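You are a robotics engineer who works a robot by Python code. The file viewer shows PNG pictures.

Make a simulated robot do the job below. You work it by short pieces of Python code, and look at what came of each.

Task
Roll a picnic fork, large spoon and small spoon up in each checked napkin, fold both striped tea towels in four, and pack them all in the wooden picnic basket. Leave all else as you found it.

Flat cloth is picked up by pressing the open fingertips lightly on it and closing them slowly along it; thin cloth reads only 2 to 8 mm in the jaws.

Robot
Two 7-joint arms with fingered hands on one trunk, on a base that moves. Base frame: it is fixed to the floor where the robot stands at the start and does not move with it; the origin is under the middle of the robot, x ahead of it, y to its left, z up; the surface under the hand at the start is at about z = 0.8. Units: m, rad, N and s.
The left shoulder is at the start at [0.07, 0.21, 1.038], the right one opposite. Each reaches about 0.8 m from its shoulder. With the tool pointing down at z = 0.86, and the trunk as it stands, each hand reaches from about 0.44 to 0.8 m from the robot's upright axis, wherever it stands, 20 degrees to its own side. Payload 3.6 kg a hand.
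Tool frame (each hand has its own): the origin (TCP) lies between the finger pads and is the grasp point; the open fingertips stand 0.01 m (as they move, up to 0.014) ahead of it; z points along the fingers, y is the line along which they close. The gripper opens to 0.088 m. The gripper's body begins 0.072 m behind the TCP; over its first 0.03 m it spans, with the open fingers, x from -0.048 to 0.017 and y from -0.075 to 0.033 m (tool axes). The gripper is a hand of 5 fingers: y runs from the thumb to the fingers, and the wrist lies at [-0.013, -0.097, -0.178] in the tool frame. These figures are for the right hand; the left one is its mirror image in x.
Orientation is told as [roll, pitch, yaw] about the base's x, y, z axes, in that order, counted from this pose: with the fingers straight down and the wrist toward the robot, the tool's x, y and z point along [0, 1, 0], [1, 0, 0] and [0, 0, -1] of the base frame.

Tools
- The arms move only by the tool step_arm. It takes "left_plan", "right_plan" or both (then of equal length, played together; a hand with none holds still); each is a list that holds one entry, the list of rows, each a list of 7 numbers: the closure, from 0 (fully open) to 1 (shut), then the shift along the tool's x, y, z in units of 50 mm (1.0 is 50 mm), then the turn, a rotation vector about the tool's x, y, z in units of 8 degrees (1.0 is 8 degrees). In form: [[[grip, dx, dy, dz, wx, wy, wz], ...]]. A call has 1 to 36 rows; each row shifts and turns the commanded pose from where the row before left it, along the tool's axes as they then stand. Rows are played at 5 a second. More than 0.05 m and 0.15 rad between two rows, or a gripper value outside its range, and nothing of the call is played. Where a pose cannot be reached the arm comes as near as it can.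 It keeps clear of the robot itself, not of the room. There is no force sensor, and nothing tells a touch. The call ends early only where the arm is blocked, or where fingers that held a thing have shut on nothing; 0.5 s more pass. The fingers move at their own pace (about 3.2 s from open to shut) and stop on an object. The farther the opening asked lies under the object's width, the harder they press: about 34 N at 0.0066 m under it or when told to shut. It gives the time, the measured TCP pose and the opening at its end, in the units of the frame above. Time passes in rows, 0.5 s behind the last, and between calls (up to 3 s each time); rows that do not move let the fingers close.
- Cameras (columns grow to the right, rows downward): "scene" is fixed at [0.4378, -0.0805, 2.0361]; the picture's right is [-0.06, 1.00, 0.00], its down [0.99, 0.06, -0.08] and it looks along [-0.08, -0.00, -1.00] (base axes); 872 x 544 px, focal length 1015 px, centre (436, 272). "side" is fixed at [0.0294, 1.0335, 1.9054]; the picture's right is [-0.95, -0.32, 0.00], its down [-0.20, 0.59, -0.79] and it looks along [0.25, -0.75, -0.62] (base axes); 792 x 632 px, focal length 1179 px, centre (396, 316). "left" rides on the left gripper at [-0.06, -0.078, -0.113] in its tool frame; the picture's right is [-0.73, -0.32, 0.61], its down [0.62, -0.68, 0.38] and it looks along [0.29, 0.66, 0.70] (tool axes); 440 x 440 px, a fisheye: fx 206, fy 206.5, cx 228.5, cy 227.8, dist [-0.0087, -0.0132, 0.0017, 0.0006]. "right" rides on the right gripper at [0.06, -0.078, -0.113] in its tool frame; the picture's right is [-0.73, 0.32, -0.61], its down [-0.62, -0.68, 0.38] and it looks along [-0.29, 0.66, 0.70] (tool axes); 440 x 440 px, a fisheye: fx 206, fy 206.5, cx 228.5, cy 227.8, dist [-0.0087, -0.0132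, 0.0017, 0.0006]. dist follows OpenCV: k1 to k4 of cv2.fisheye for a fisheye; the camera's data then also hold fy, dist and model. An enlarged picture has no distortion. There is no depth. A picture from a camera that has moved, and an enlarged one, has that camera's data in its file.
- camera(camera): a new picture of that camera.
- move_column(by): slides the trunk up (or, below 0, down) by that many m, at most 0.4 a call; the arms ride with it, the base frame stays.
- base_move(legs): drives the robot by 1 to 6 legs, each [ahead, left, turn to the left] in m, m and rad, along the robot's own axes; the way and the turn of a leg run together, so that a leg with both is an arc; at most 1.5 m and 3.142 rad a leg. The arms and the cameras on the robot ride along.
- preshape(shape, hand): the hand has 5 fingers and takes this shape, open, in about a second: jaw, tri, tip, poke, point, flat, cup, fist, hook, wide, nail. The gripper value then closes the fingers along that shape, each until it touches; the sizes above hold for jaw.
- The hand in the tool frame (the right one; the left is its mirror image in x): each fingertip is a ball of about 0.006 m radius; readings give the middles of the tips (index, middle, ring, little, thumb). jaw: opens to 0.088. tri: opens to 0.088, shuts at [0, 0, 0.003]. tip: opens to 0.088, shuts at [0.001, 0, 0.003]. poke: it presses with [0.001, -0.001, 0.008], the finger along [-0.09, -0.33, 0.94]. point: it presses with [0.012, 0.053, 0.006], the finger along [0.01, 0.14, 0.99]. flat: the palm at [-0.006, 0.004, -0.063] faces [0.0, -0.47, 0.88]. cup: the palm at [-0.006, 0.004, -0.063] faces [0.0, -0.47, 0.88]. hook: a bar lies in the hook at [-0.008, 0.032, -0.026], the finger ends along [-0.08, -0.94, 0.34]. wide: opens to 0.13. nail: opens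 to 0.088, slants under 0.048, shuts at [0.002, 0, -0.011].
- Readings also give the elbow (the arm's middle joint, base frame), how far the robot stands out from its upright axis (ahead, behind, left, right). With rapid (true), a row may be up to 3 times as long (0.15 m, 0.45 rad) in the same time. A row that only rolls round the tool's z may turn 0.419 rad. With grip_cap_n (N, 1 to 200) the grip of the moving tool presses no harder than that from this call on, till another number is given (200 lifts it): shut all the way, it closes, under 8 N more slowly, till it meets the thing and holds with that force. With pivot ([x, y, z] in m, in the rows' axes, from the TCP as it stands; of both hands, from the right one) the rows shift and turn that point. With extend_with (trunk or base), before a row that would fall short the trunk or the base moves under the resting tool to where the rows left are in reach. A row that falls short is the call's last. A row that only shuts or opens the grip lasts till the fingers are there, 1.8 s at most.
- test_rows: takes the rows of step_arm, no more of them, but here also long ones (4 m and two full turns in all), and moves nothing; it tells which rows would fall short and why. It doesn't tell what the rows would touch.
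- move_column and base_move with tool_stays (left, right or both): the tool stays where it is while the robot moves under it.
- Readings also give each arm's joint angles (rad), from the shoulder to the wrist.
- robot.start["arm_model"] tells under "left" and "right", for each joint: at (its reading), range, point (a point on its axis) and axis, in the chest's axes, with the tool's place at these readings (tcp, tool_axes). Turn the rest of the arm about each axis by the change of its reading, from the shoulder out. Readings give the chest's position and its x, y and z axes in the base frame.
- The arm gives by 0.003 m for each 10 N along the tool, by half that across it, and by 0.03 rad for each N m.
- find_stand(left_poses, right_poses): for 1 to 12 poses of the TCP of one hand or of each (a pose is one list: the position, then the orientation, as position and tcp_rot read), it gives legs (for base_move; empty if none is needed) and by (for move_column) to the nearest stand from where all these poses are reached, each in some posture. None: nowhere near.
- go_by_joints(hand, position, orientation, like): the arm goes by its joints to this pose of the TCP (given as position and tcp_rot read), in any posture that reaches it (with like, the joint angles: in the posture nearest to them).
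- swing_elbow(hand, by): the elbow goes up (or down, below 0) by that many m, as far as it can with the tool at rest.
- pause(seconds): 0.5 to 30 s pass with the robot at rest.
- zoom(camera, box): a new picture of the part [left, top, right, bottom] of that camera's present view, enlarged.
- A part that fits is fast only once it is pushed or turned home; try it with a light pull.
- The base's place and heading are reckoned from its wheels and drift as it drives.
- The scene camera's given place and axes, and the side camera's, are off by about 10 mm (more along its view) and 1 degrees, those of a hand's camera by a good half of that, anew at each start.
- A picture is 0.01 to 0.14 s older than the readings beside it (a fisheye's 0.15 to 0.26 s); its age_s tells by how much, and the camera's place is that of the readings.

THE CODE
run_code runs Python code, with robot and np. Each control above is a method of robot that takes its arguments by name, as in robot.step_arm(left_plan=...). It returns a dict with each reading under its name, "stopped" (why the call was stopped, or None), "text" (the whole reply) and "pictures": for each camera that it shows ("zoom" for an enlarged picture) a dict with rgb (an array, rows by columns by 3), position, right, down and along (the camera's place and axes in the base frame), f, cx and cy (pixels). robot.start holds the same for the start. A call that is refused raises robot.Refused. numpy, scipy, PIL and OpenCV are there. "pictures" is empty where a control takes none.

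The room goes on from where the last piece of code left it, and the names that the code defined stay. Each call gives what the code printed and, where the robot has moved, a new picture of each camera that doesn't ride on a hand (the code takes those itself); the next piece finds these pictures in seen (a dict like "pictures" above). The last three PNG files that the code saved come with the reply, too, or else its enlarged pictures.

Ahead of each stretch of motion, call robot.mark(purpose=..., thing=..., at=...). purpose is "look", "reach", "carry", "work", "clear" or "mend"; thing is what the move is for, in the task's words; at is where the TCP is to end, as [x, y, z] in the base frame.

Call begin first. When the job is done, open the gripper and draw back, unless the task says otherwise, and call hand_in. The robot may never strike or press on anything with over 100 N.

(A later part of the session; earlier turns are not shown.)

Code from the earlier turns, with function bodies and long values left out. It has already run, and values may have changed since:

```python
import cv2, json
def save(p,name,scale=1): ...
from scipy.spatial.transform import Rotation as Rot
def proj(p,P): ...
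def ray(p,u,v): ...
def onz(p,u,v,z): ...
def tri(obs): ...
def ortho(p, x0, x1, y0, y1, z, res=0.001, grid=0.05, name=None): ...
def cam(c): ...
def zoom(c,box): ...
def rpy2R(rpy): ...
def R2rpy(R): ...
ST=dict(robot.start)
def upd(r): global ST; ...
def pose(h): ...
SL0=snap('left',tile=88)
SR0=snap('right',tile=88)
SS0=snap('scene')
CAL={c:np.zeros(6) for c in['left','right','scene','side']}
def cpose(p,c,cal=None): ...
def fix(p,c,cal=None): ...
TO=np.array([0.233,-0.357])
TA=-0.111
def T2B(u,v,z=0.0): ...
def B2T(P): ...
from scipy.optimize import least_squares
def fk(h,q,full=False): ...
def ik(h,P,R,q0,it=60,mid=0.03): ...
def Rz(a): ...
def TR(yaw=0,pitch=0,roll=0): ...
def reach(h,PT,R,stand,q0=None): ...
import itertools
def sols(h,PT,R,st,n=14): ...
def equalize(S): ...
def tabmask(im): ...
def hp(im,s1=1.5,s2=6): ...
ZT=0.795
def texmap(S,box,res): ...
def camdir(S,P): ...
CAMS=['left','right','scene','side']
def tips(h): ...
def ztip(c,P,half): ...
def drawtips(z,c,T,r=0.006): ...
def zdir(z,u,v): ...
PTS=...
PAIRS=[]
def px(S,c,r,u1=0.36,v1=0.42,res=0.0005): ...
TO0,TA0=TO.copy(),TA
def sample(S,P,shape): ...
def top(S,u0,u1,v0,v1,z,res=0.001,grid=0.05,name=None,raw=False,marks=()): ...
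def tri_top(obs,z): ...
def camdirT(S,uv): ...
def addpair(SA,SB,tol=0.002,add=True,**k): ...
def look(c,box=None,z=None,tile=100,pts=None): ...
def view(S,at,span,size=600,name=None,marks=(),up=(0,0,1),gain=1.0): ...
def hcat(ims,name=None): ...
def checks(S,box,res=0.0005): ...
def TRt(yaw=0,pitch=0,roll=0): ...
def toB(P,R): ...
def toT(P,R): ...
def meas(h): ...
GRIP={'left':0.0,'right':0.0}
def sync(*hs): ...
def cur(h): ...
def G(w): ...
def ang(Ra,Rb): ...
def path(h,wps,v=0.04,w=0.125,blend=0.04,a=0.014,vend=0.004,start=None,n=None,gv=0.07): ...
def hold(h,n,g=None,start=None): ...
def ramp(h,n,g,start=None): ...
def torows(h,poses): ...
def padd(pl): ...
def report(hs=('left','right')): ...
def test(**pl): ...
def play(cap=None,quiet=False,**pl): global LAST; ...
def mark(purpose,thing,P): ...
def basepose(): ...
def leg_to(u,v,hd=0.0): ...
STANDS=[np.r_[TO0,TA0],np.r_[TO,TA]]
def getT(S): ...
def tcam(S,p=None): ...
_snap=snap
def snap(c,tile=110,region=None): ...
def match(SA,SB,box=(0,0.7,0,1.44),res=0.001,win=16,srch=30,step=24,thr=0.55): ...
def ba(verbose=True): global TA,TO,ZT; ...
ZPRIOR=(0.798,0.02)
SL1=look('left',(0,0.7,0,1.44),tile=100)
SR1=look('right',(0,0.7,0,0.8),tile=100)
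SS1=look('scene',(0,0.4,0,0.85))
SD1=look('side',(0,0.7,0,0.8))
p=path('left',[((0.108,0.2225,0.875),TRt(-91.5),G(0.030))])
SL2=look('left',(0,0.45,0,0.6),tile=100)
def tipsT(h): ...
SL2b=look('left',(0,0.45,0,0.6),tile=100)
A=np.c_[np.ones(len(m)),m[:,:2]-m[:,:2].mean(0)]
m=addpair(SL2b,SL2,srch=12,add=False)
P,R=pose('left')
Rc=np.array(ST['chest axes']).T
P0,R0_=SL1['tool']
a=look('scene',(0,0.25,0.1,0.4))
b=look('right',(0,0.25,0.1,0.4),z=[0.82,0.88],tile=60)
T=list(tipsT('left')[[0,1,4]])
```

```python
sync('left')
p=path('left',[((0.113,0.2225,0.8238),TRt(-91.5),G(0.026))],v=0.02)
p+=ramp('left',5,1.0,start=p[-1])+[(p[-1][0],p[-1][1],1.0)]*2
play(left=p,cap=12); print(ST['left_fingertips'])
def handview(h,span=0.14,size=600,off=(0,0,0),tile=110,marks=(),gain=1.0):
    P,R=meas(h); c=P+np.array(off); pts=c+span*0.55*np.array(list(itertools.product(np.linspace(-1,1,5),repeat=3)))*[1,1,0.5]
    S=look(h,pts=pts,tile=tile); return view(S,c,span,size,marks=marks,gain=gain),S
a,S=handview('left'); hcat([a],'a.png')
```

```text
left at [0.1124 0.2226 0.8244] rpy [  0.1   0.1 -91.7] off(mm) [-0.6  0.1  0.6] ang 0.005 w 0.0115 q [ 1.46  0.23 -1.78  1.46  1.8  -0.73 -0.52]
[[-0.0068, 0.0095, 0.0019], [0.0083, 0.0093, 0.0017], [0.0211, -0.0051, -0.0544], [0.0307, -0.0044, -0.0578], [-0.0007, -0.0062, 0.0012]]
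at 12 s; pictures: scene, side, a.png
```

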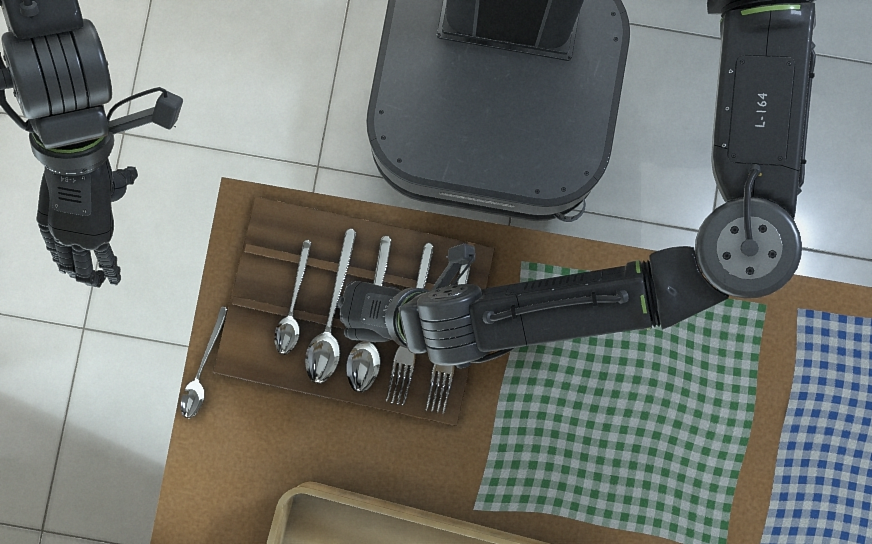

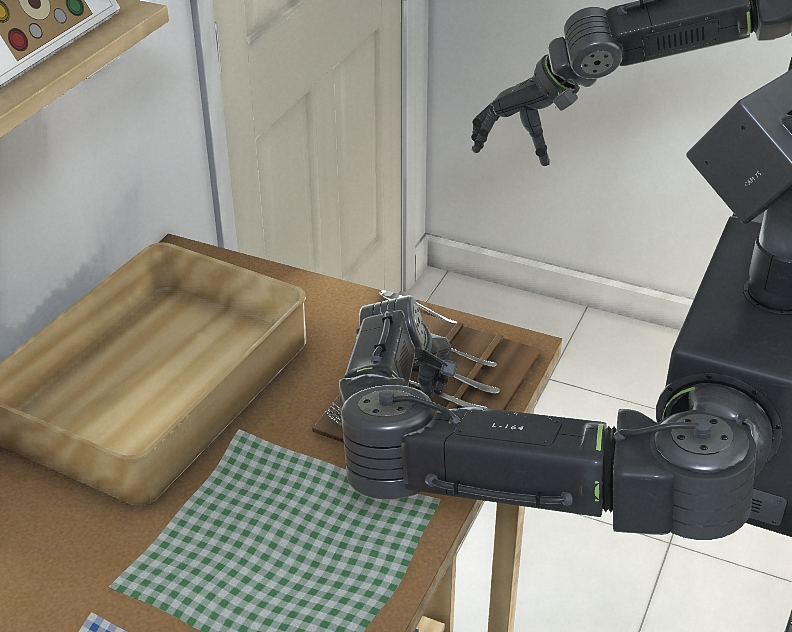

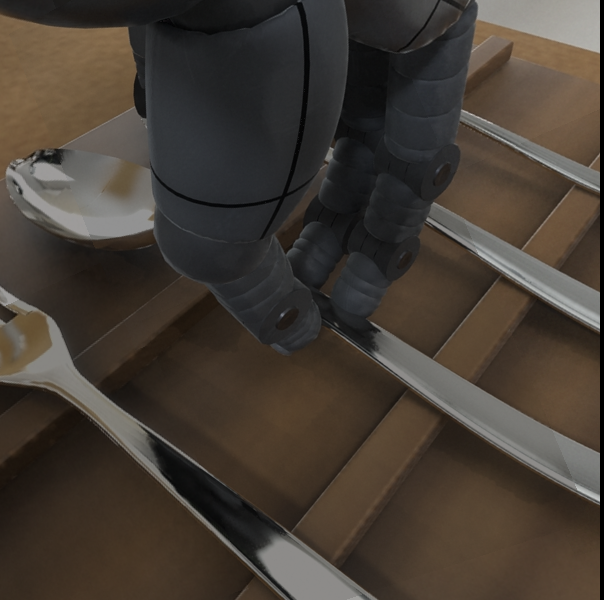

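```python
mark('carry','large spoon',(0.105,0.885,0.82))
p=path('left',[((0.113,0.2225,0.885),None,1.0,0.02),((0.125,0.55,0.90),TRt(-45),1.0),((0.105,0.885,0.885),TRt(1.5),1.0),((0.105,0.885,0.85),None,1.0,0.02)],v=0.045)
test(left=p); play(left=p); print(ST['left_fingertips'])
a,S=handview('left',span=0.26,size=700); SLb=look('left',(0,0.36,0.7,1.06))
hcat([a,top(SLb,-0.02,0.35,0.7,1.06,0.85,res=0.0006)],'a.png')
```

```text
test n=22: every row is in reach
left fingertips at the last pose, as now bent (base frame): [[0.445, 0.503, 0.851], [0.445, 0.518, 0.851], [0.432, 0.532, 0.907], [0.433, 0.542, 0.911], [0.429, 0.511, 0.852]]
STOPPED/SHORT: stopped in row 6 (left hand): the held thing left the tool; the commanded pose is now the measured one time_s: 14.2
left_position: [0.3777, -0.0861, 0.8882]
left_tcp_rot: [0.004, 0.004, -1.555]
left_width: 0.0
left_shape: tri
left_fingertips: [[-0.0072, 0.0039, 0.0036], [0.0075, 0.0033, 0.0027], [0.0203, -0.0067, -0.0493], [0.0307, -0.0068, -0.0539], [-0.0003, -0.003, 0.0017]]
left_joint angles: [1.616, 0.45, -1.799, 1.707, 1.752, -0.73, -0.286]
left_elbow: [0.298, 0.284, 1.129]
right_position: [0.327, -0.3764, 1.0851]
right_tcp_rot: [0.004, 0.003, -0.11]
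right_width: 0.0876
right_shape: jaw
right_fingertips: [[0.0046, 0.049, 0.002], [-0.0088, 0.0497, 0.0027], [-0.0236, 0.0501, 0.0003], [-0.0363, 0.0484, -0.0158], [0.0011, -0.0502, 0.0009]]
right_joint angles: [0.045, 2.29, 0.024, 2.087, 1.878, -0.728, 0.62]
right_elbow: [-0.052, -0.44, 1.326]
left joints allow a turn about the tool's z of: [1.222, -2.618]
trunk travel left (down, up): [-0.658, 0.282]
robot x, y, heading: [-0.0929, 0.0036
left at [0.1146 0.285  0.8882] rpy [  0.2   0.2 -82.7] off(mm) [   9.6 -600.    38.2] ang 1.470 w 0.0 q [ 1.62  0.45 -1.8   1.71  1.75 -0.73 -0.29]
Traceback (most recent call last):
  File "code20", line 4, in <module>
    test(left=p); play(left=p); print(ST['left_fingertips'])
                  ~~~~^^^^^^^^
  File "code15", line 65, in play
    print('STOPPED/SHORT:',r['stopped'],r['text'][:900]); report(pl.keys()); raise RuntimeError('stopped')
                                                                             ^^^^^^^^^^^^^^^^^^^^^^^^^^^^^
RuntimeError: stopped
at 14 s; pictures: scene, side
```

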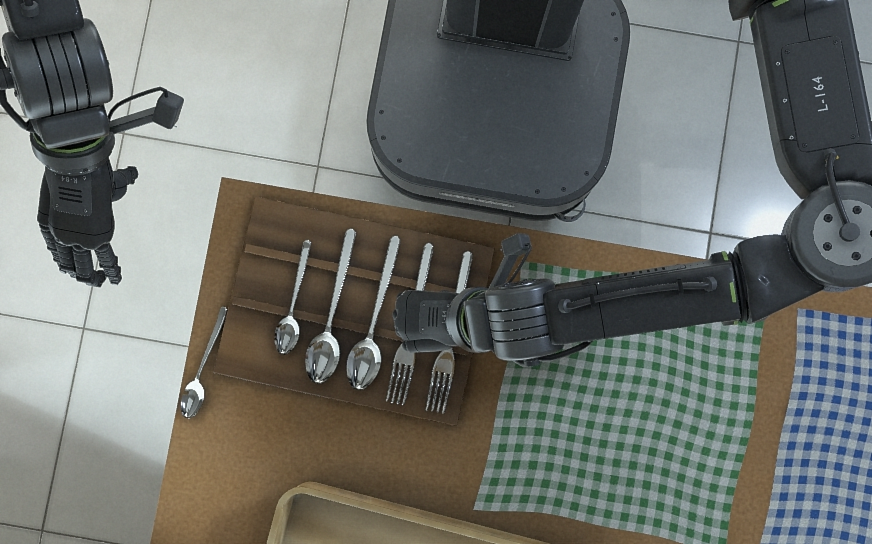

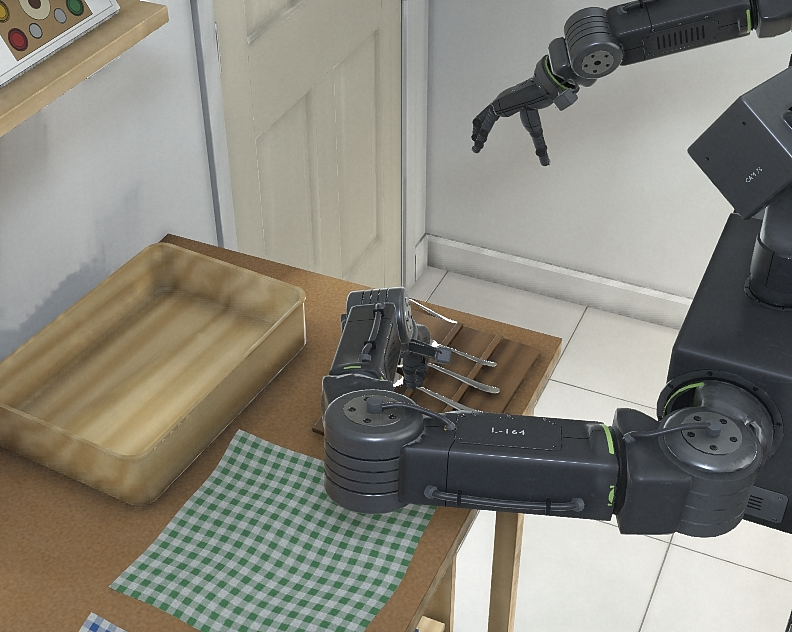

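```python
sync('left'); GRIP['left']=1.0
SL3=look('left',(0,0.45,0,0.6),tile=100); SS3=look('scene',(0,0.3,0.0,0.35),tile=70)
addpair(SL3,SS1,srch=12); addpair(SL3,SL2b,srch=12); PAIRS.append(PAIRS[-1]); PAIRS.pop(); addpair(SL2b,SS1,srch=12); ba()
hcat([top(SS3,0,0.25,0.1,0.35,0.8245,res=0.0004),top(SL3,0,0.25,0.1,0.35,0.8245,res=0.0004)],'a.png')
b=look('right',(0,0.25,0.1,0.4),z=[0.82,0.92],tile=50); d=look('side',pts=np.array([meas('left')[0]+x for x in([0.04,0.04,0.05],[-0.04,-0.04,-0.02])]),tile=60)
T=list(tipsT('left')[[0,1,4]])
hcat([view(b,meas('left')[0]+[0,0,0.02],0.12,marks=T),view(SL3,meas('left')[0],0.08,marks=T)],'b.png')
```

```text
left scene 20 15 shift [0.0032 0.0001] sd [0.0008 0.0011] score 0.72
left left 25 23 shift [ 0.0002 -0.0001] sd [0.0005 0.0006] score 0.79
left scene 37 34 shift [ 0.0027 -0.0003] sd [0.0008 0.0007] score 0.75
left [ 4.7  2.7  0.4 -2.8 -4.5 -5.2] sd [0.6 0.6 0.9 1.7 1.4 1.9]
right [ 1.3  3.8  0.   4.9 -3.   1.7] sd [0.8 0.7 1.1 1.9 1.7 2. ]
scene [10.7  5.1  6.8 12.6 -1.5 -9. ] sd [1.4 2.6 2.5 2.1 1.  2.1]
side [-0.7 -1.1 -7.9  8.   3.7  5.6] sd [2.6 0.8 3.7 0.3 1.7 1.3]
ZT 0.8027 sd 0.0012 stand [ 0.232  -0.3567 -0.1107]
rms [0.5, 0.3, 0.3, 0.4, 0.2, 0.3, 0.2, 0.2, 0.3, 0.3, 0.5, 0.3, 0.4, 0.3, 0.3, 2.2, 1.0, 1.0, 1.4, 0.3, 0.4, 0.5, 1.6, 0.5, 0.2, 0.6, 0.3, 3.0, 0.4, 0.3]
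at 14 s; pictures: a.png, b.png
```

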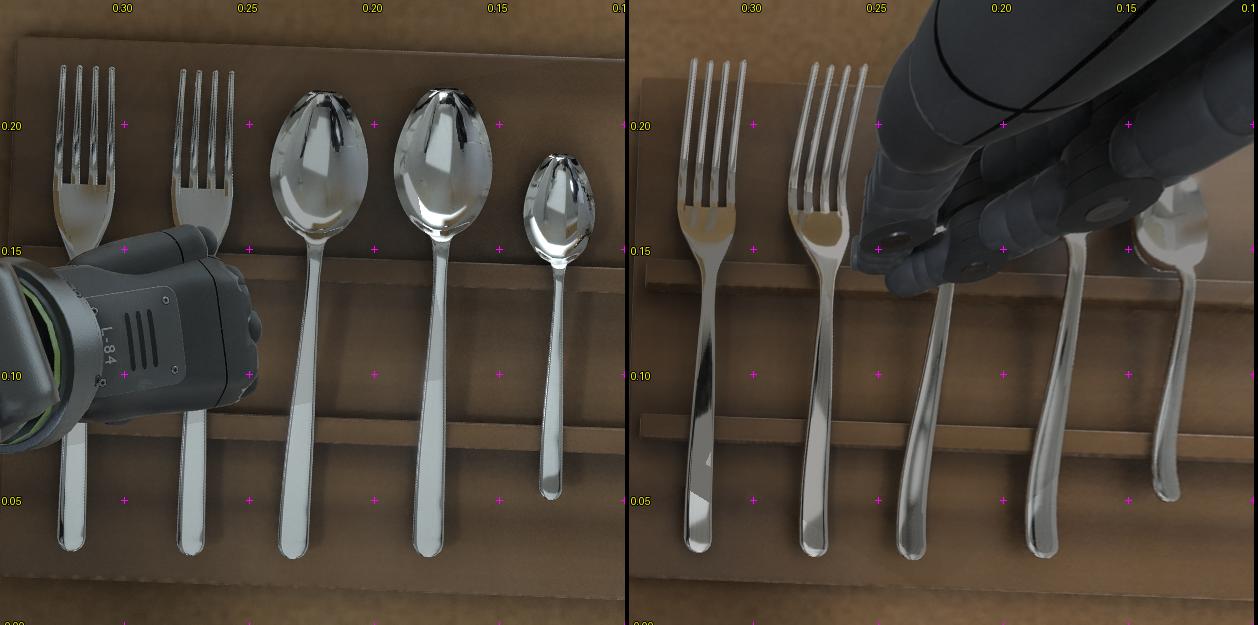

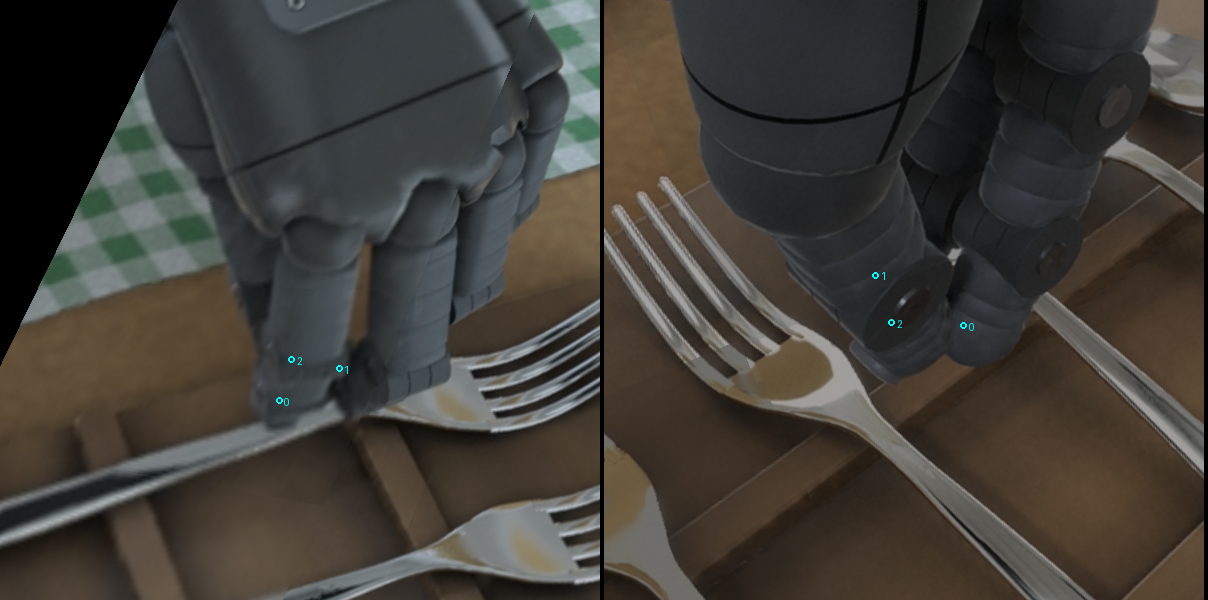

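```python
mark('mend','large spoon',(0.112,0.226,0.819))
p=path('left',[((0.112,0.226,0.865),TRt(-94),G(0.028)),((0.112,0.226,0.8188),None,G(0.026),0.015)],v=0.03)
play(left=p,cap=12); print(ST['left_fingertips'])
a,S=handview('left',span=0.08,gain=1.5)
p=ramp('left',4,1.0)+hold('left',2,1.0)
play(left=p); print(ST['left_fingertips'])
b,S=handview('left',span=0.08,gain=1.5); hcat([a,b],'a.png')
```

```text
left at [0.112  0.226  0.8189] rpy [  0.2   0.  -94. ] off(mm) [-0.  -0.   0.1] ang 0.003 w 0.0263 q [ 1.43  0.23 -1.77  1.44  1.81 -0.75 -0.6 ]
[[-0.0067, 0.0193, 0.0028], [0.0071, 0.019, 0.0034], [0.0211, -0.0052, -0.0472], [0.0309, -0.0075, -0.0522], [-0.0004, -0.0206, 0.0012]]
left at [0.1118 0.226  0.819 ] rpy [  0.2   0.  -94. ] off(mm) [-0.2  0.   0.2] ang 0.003 w 0.0 q [ 1.43  0.23 -1.77  1.44  1.81 -0.75 -0.6 ]
[[-0.0085, 0.0025, 0.0032], [0.0066, 0.0032, 0.0018], [0.0209, -0.0059, -0.0511], [0.03, -0.0061, -0.0567], [-0.0002, -0.0018, 0.0011]]
at 20 s; pictures: scene, side, a.png
```

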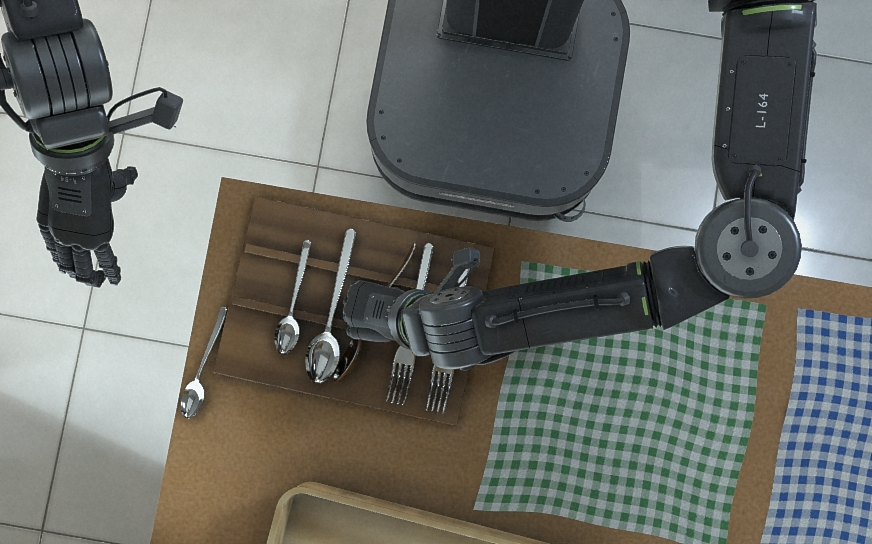

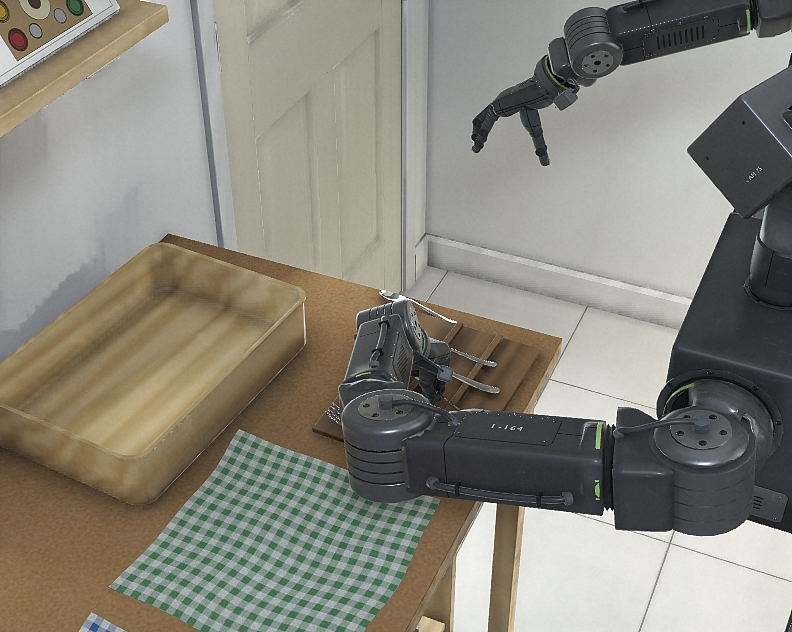

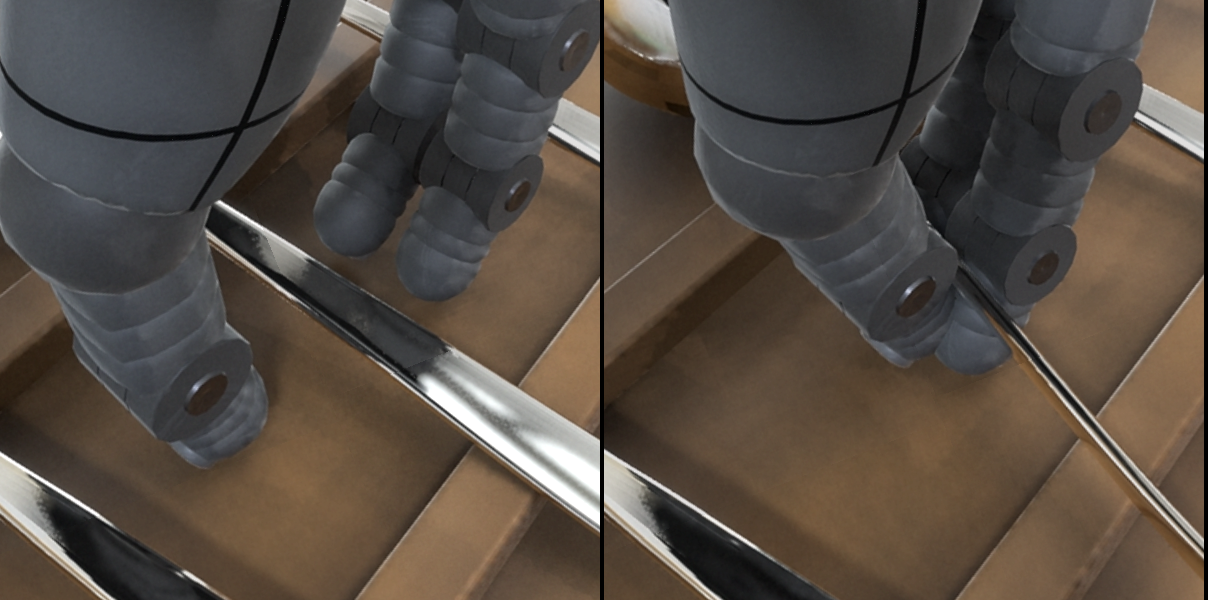

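```python
SS4=look('scene',(0,0.3,0.0,0.35),tile=60); b=look('right',(0,0.25,0.1,0.35),z=[0.82,0.86],tile=45); c=look('left',(0,0.25,0.1,0.35),z=[0.82,0.85],tile=100)
hcat([top(SS4,0,0.25,0.1,0.35,0.8245,res=0.0004),view(b,(0.12,0.22,0.83),0.25),view(c,(0.115,0.22,0.83),0.25,gain=1.3)],'a.png')
```

```text
at 20 s; pictures: a.png
```

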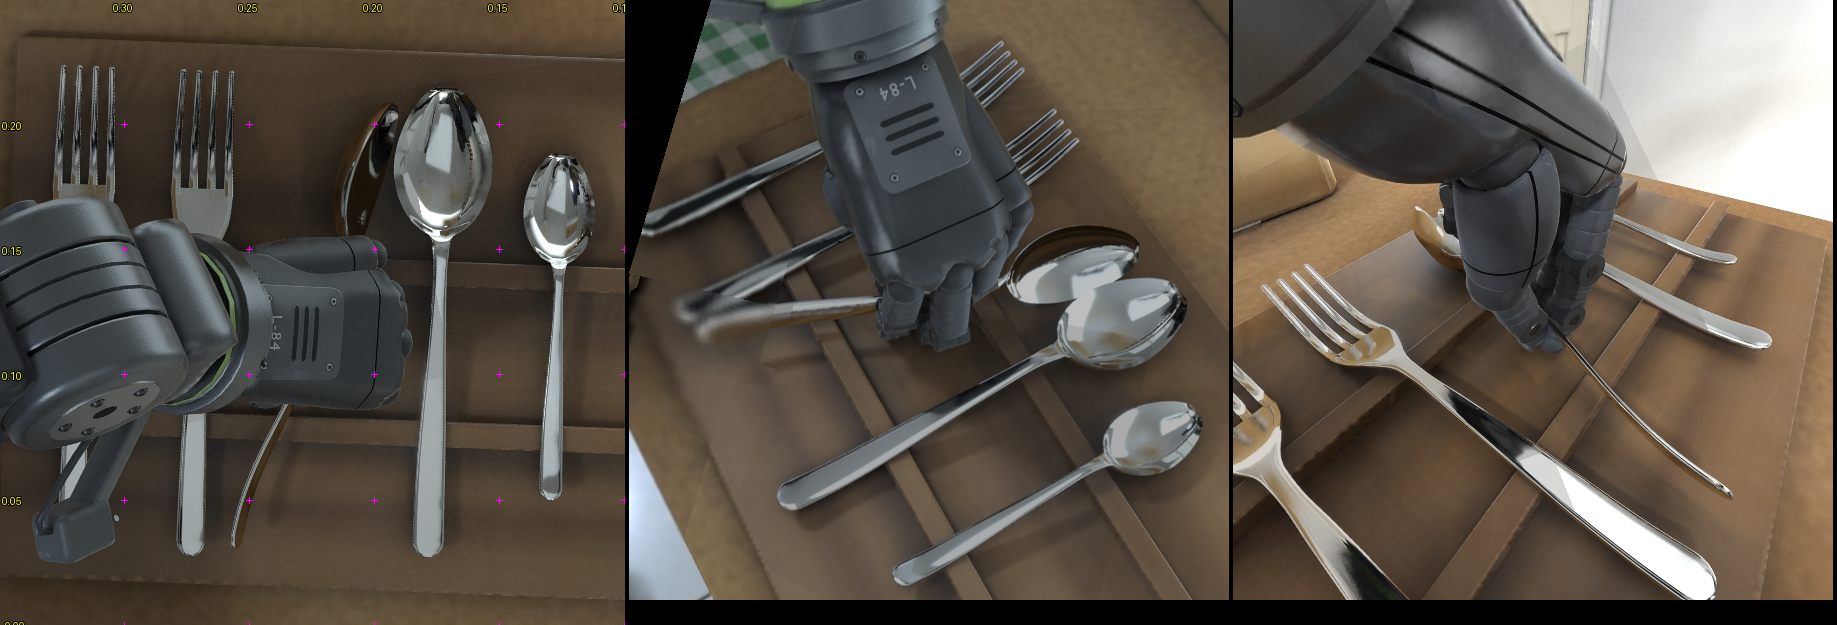

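```python
mark('carry','large spoon',(0.105,0.885,0.82))
play(left=path('left',[((0.112,0.232,0.868),None,1.0)],v=0.012),cap=20); print(ST['left_fingertips'])
P=meas('left')[0]; pts=P+np.array(list(itertools.product([-0.1,0,0.11],[-0.04,0.04],[-0.04,0.02])))
b=look('right',pts=pts,tile=50); c=look('left',pts=pts,tile=120)
hcat([view(b,P,0.25),view(c,P,0.28,gain=1.3)],'a.png')
```

```text
left at [0.1118 0.2321 0.8681] rpy [  0.2   0.  -94. ] off(mm) [-0.2  0.1  0.1] ang 0.003 w 0.0 q [ 1.53  0.27 -1.74  1.51  1.86 -0.8  -0.55]
[[-0.0075, 0.0027, 0.0036], [0.0079, 0.0009, 0.0009], [0.0213, -0.0034, -0.0547], [0.031, -0.005, -0.0592], [-0.0008, 0.0035, -0.0009]]
at 22 s; pictures: scene, side, a.png
```

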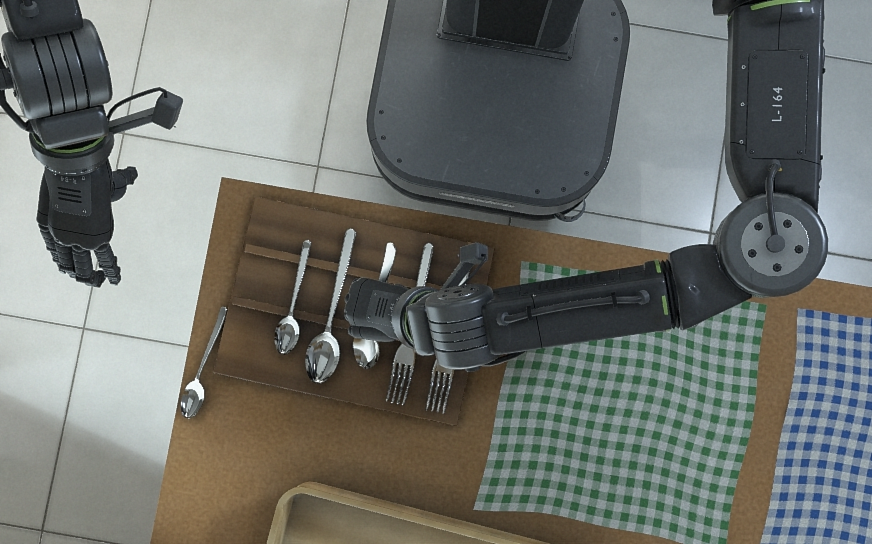

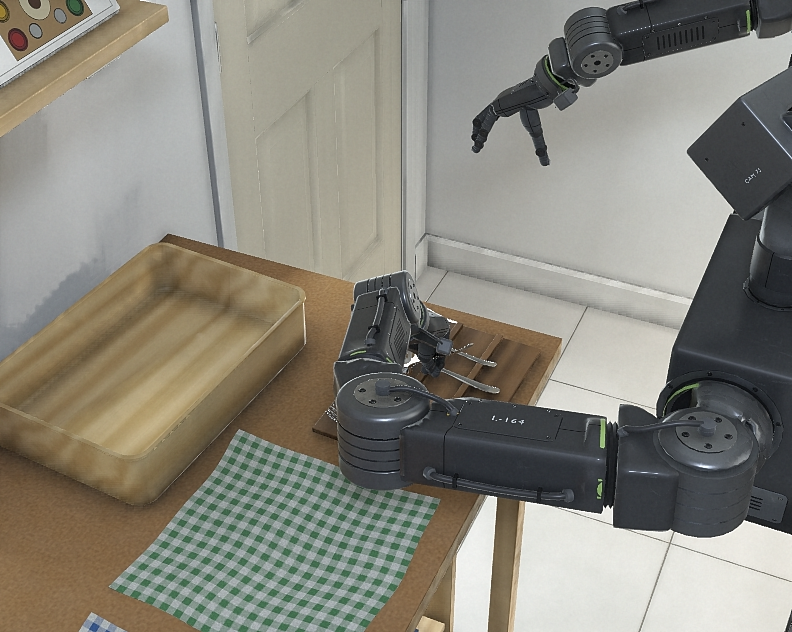

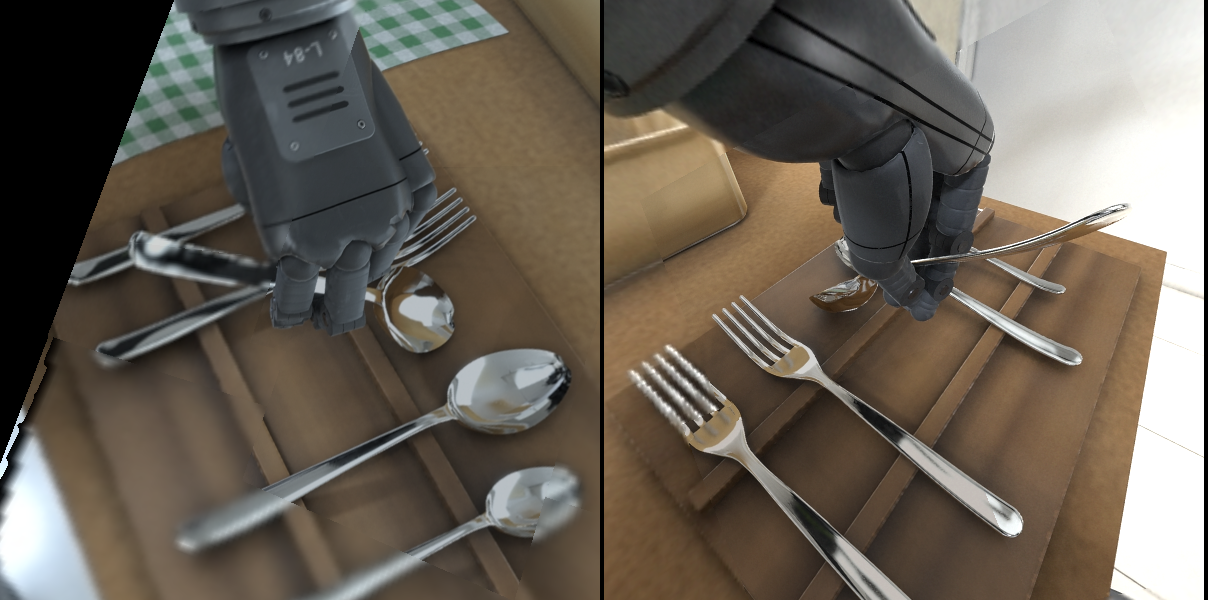

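```python
mark('mend','large spoon',(0.114,0.228,0.8215))
p=path('left',[((0.114,0.228,0.8215),None,1.0)],v=0.012)
p+=ramp('left',6,G(0.028),start=p[-1])+[(p[-1][0],p[-1][1],G(0.028))]
play(left=p,cap=5); print(ST['left_fingertips'])
SS4=look('scene',(0,0.3,0.0,0.35),tile=60); b=look('right',(0,0.25,0.1,0.35),z=[0.82,0.86],tile=45); c=look('left',(0,0.25,0.1,0.35),z=[0.82,0.85],tile=100)
hcat([top(SS4,0,0.25,0.1,0.35,0.8245,res=0.0004),view(b,(0.12,0.22,0.83),0.25),view(c,(0.115,0.22,0.83),0.2,gain=1.3)],'a.png')
```

```text
left at [0.1136 0.2285 0.8213] rpy [  0.2   0.  -94. ] off(mm) [-0.4  0.5 -0.2] ang 0.003 w 0.0277 q [ 1.43  0.24 -1.76  1.44  1.82 -0.76 -0.6 ]
[[-0.0069, 0.0204, 0.0036], [0.0073, 0.0203, 0.0023], [0.0211, -0.0064, -0.0471], [0.03, -0.0077, -0.0512], [-0.0003, -0.02, 0.0023]]
at 25 s; pictures: scene, side, a.png
```

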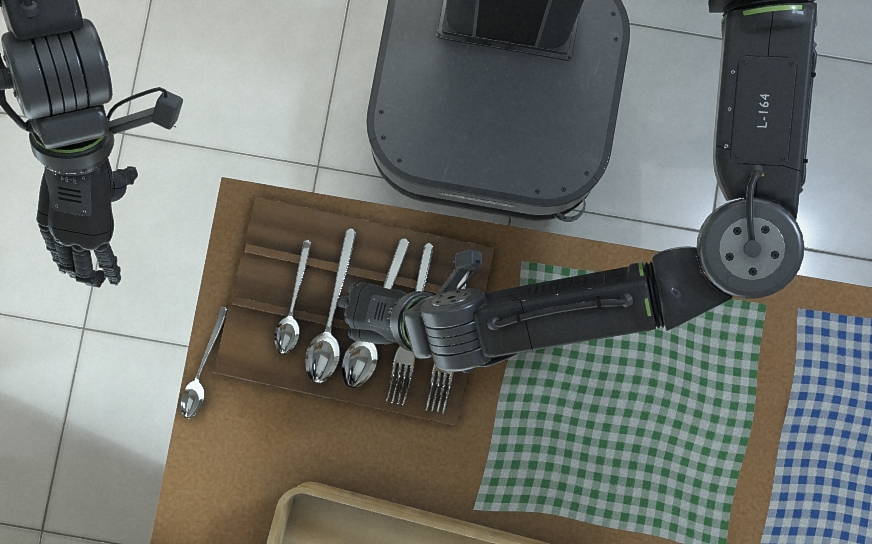

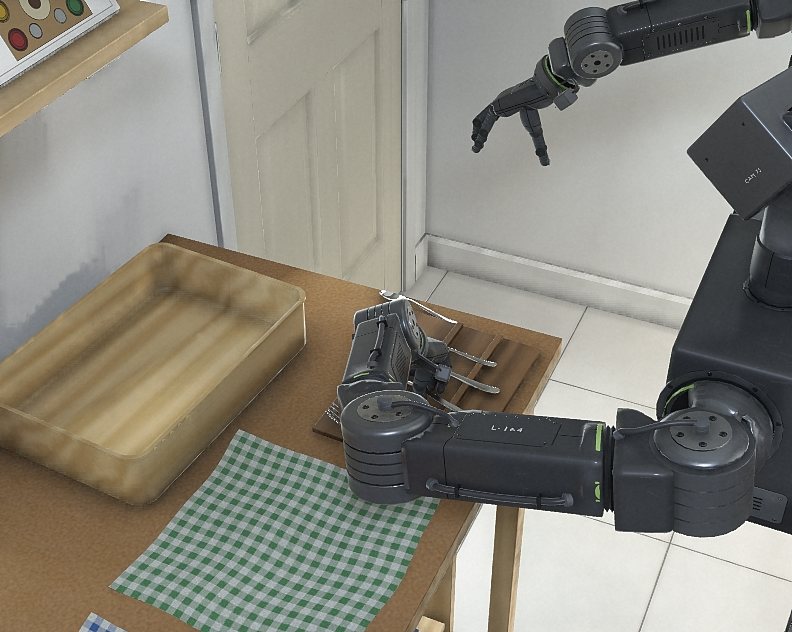

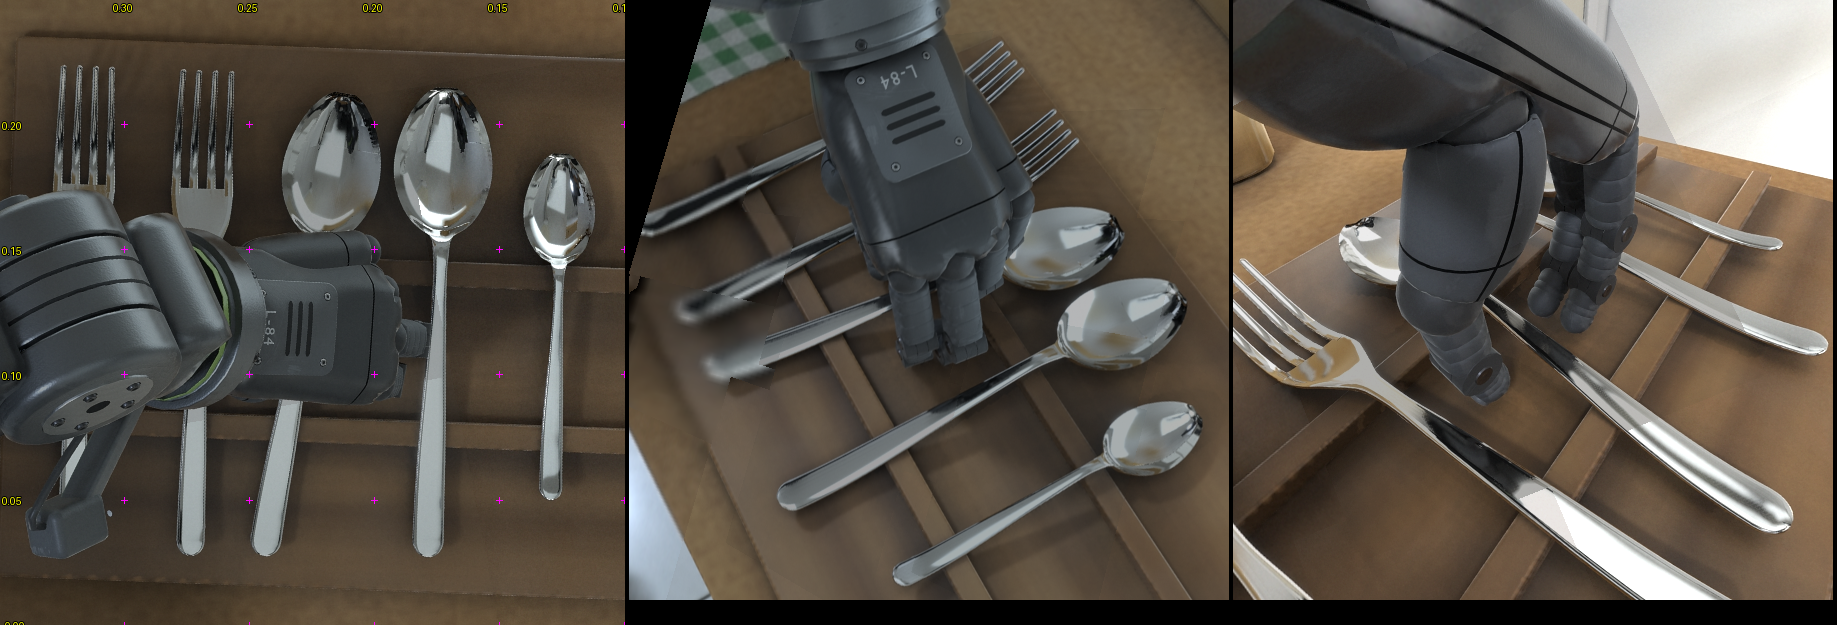

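```python
p=path('left',[((0.1235,0.2272,0.823),TRt(-99.5),G(0.02))],v=0.01)
p+=ramp('left',3,1.0,start=p[-1])+[(p[-1][0],p[-1][1],1.0)]*2
play(left=p,cap=4); print(ST['left_fingertips'],ST['time_s'])
a,S=handview('left',span=0.07,gain=1.5); b=look('right',(0,0.25,0.15,0.3),z=[0.82,0.86],tile=45)
hcat([a,view(b,(0.12,0.22,0.83),0.25)],'a.png')
```

```text
left at [0.1228 0.2275 0.8227] rpy [  0.1  -0.1 -99.7] off(mm) [-0.7  0.3 -0.3] ang 0.004 w 0.0 q [ 1.4   0.21 -1.7   1.34  1.9  -0.86 -0.8 ]
[[-0.0065, 0.0027, 0.0028], [0.0069, 0.0008, 0.0033], [0.0214, -0.0051, -0.0517], [0.0308, -0.0063, -0.0563], [-0.0019, -0.0056, 0.0026]] 29.7
at 30 s; pictures: scene, side, a.png
```

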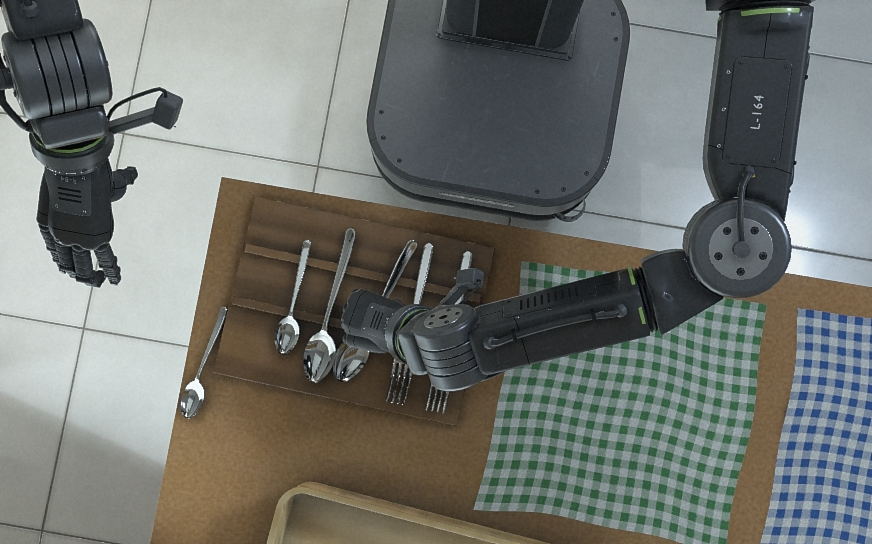

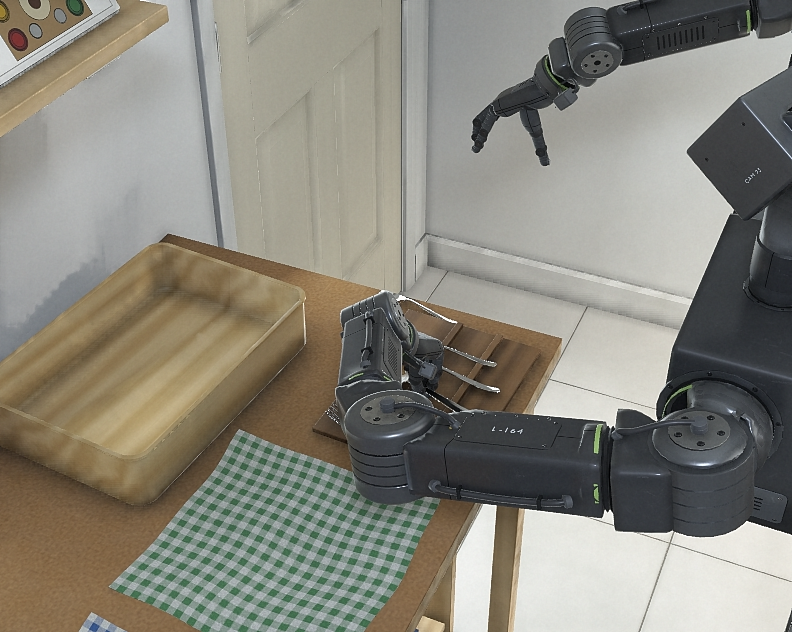

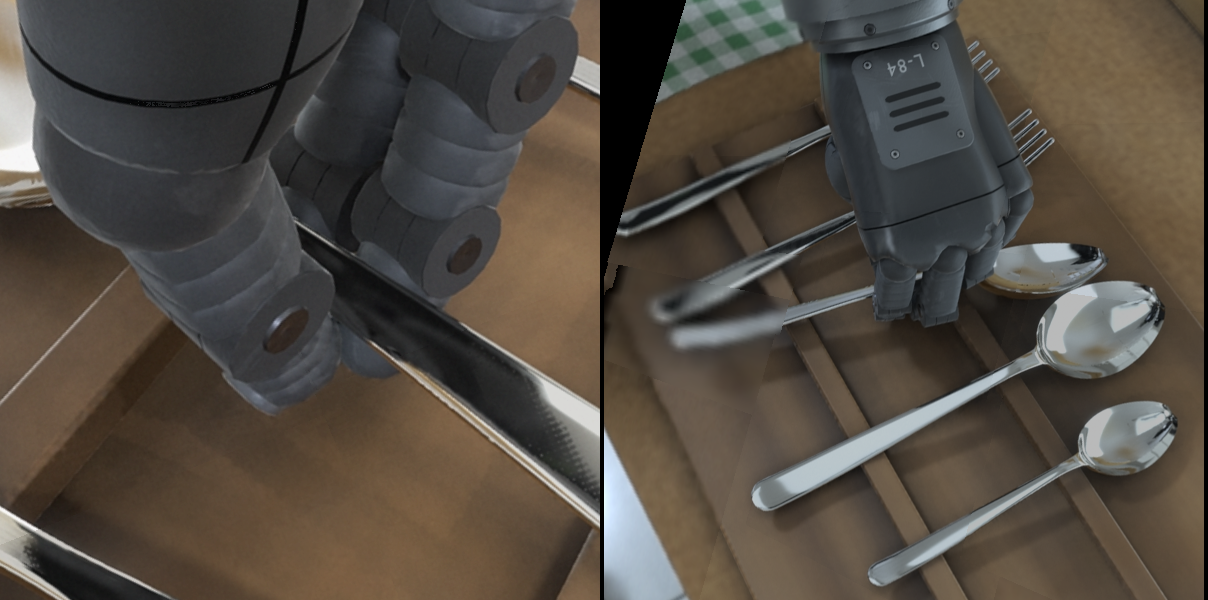

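```python
SS4=look('scene',(0,0.3,0.0,0.35),tile=60); b=look('right',(0,0.25,0.1,0.35),z=[0.82,0.86],tile=45); c=look('left',(0,0.25,0.1,0.35),z=[0.82,0.85],tile=100)
hcat([top(S,0,0.25,0.14,0.32,0.8245,res=0.0004) for S in(SS4,b,c)],'a.png')
# balance point from the outlines in the first top view
im=top(SS0,0,0.25,0.1,0.35,0.8235,res=0.0002,raw=True); hsv=cv2.cvtColor(im,cv2.COLOR_RGB2HSV)
m=((hsv[...,1]<60)|(hsv[...,2]>150)).astype(np.uint8); m=cv2.morphologyEx(m,cv2.MORPH_CLOSE,np.ones((9,9),np.uint8))
n,lab,st,ce=cv2.connectedComponentsWithStats(m)
for i in range(1,n):
    if st[i,4]>8000:
        mm=(lab==i).astype(np.uint8); cs,_=cv2.findContours(mm,cv2.RETR_EXTERNAL,cv2.CHAIN_APPROX_NONE); cv2.drawContours(mm,cs,-1,1,-1); r,cc=np.nonzero(mm)
        print('v %.3f centroid u %.3f from %.3f to %.3f'%(0.35-cc.mean()*.0002,0.25-r.mean()*.0002,0.25-r.max()*.0002,0.25-r.min()*.0002),'widths',[round(mm[int((0.25-u)/.0002)].sum()*.2,1) for u in(0.04,0.06,0.08,0.1,0.12,0.13,0.14,0.15,0.16,0.18)])
```

```text
v 0.224 centroid u 0.125 from 0.027 to 0.224 widths [np.float64(52.8), np.float64(68.8), np.float64(201.2), np.float64(199.6), np.float64(197.8), np.float64(197.2), np.float64(174.8), np.float64(160.0), np.float64(147.4), np.float64(160.8)]
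at 30 s; pictures: a.png
```

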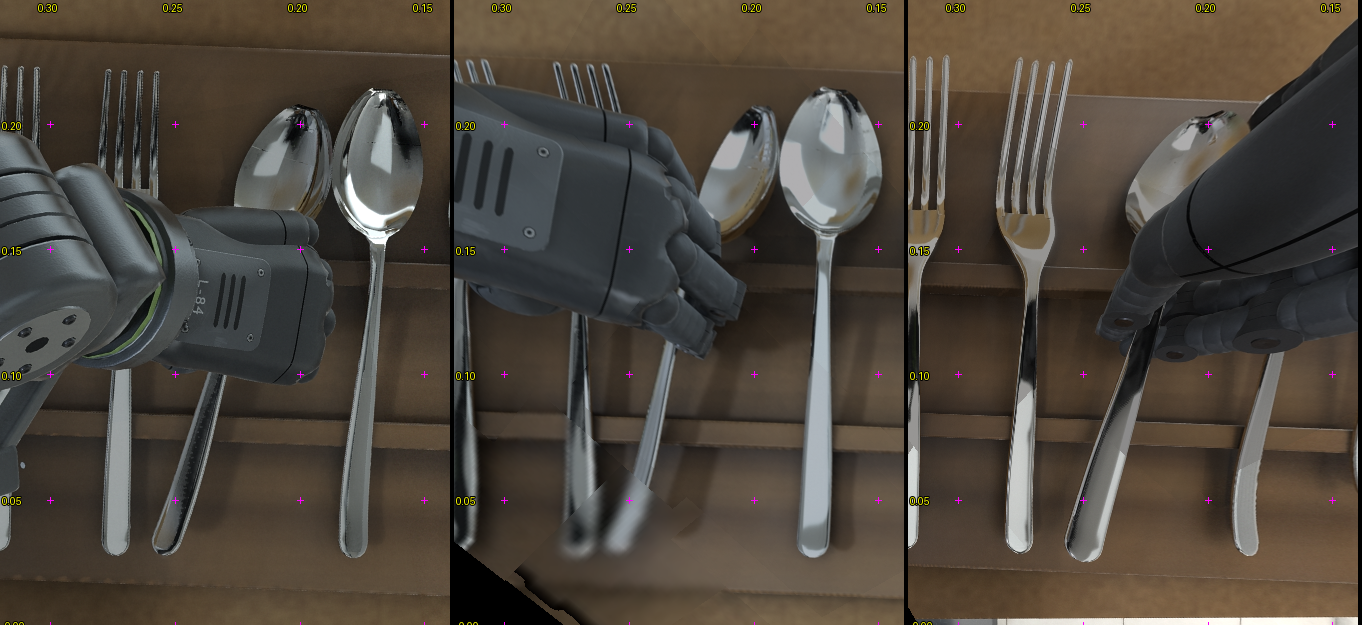

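```python
mark('carry','large spoon',(0.105,0.885,0.82))
play(left=path('left',[((0.1235,0.232,0.862),None,1.0)],v=0.008)); print(ST['left_fingertips'],ST['time_s'])
P=meas('left')[0]; pts=P+np.array(list(itertools.product([-0.1,0,0.11],[-0.04,0.04],[-0.04,0.02])))
b=look('right',pts=pts,tile=50); c=look('left',pts=pts,tile=120)
hcat([view(b,P,0.25),view(c,P,0.28,gain=1.3)],'a.png')
```

```text
left at [0.1232 0.2325 0.8619] rpy [  0.1  -0.1 -99.7] off(mm) [-0.3  0.5 -0.1] ang 0.004 w 0.0 q [ 1.47  0.24 -1.69  1.39  1.92 -0.9  -0.76]
[[-0.0068, 0.0023, 0.0032], [0.0061, 0.0004, 0.0028], [0.0205, -0.0043, -0.0503], [0.0313, -0.0078, -0.0559], [-0.0019, -0.0056, 0.0026]] 31.3
at 31 s; pictures: scene, side, a.png
```

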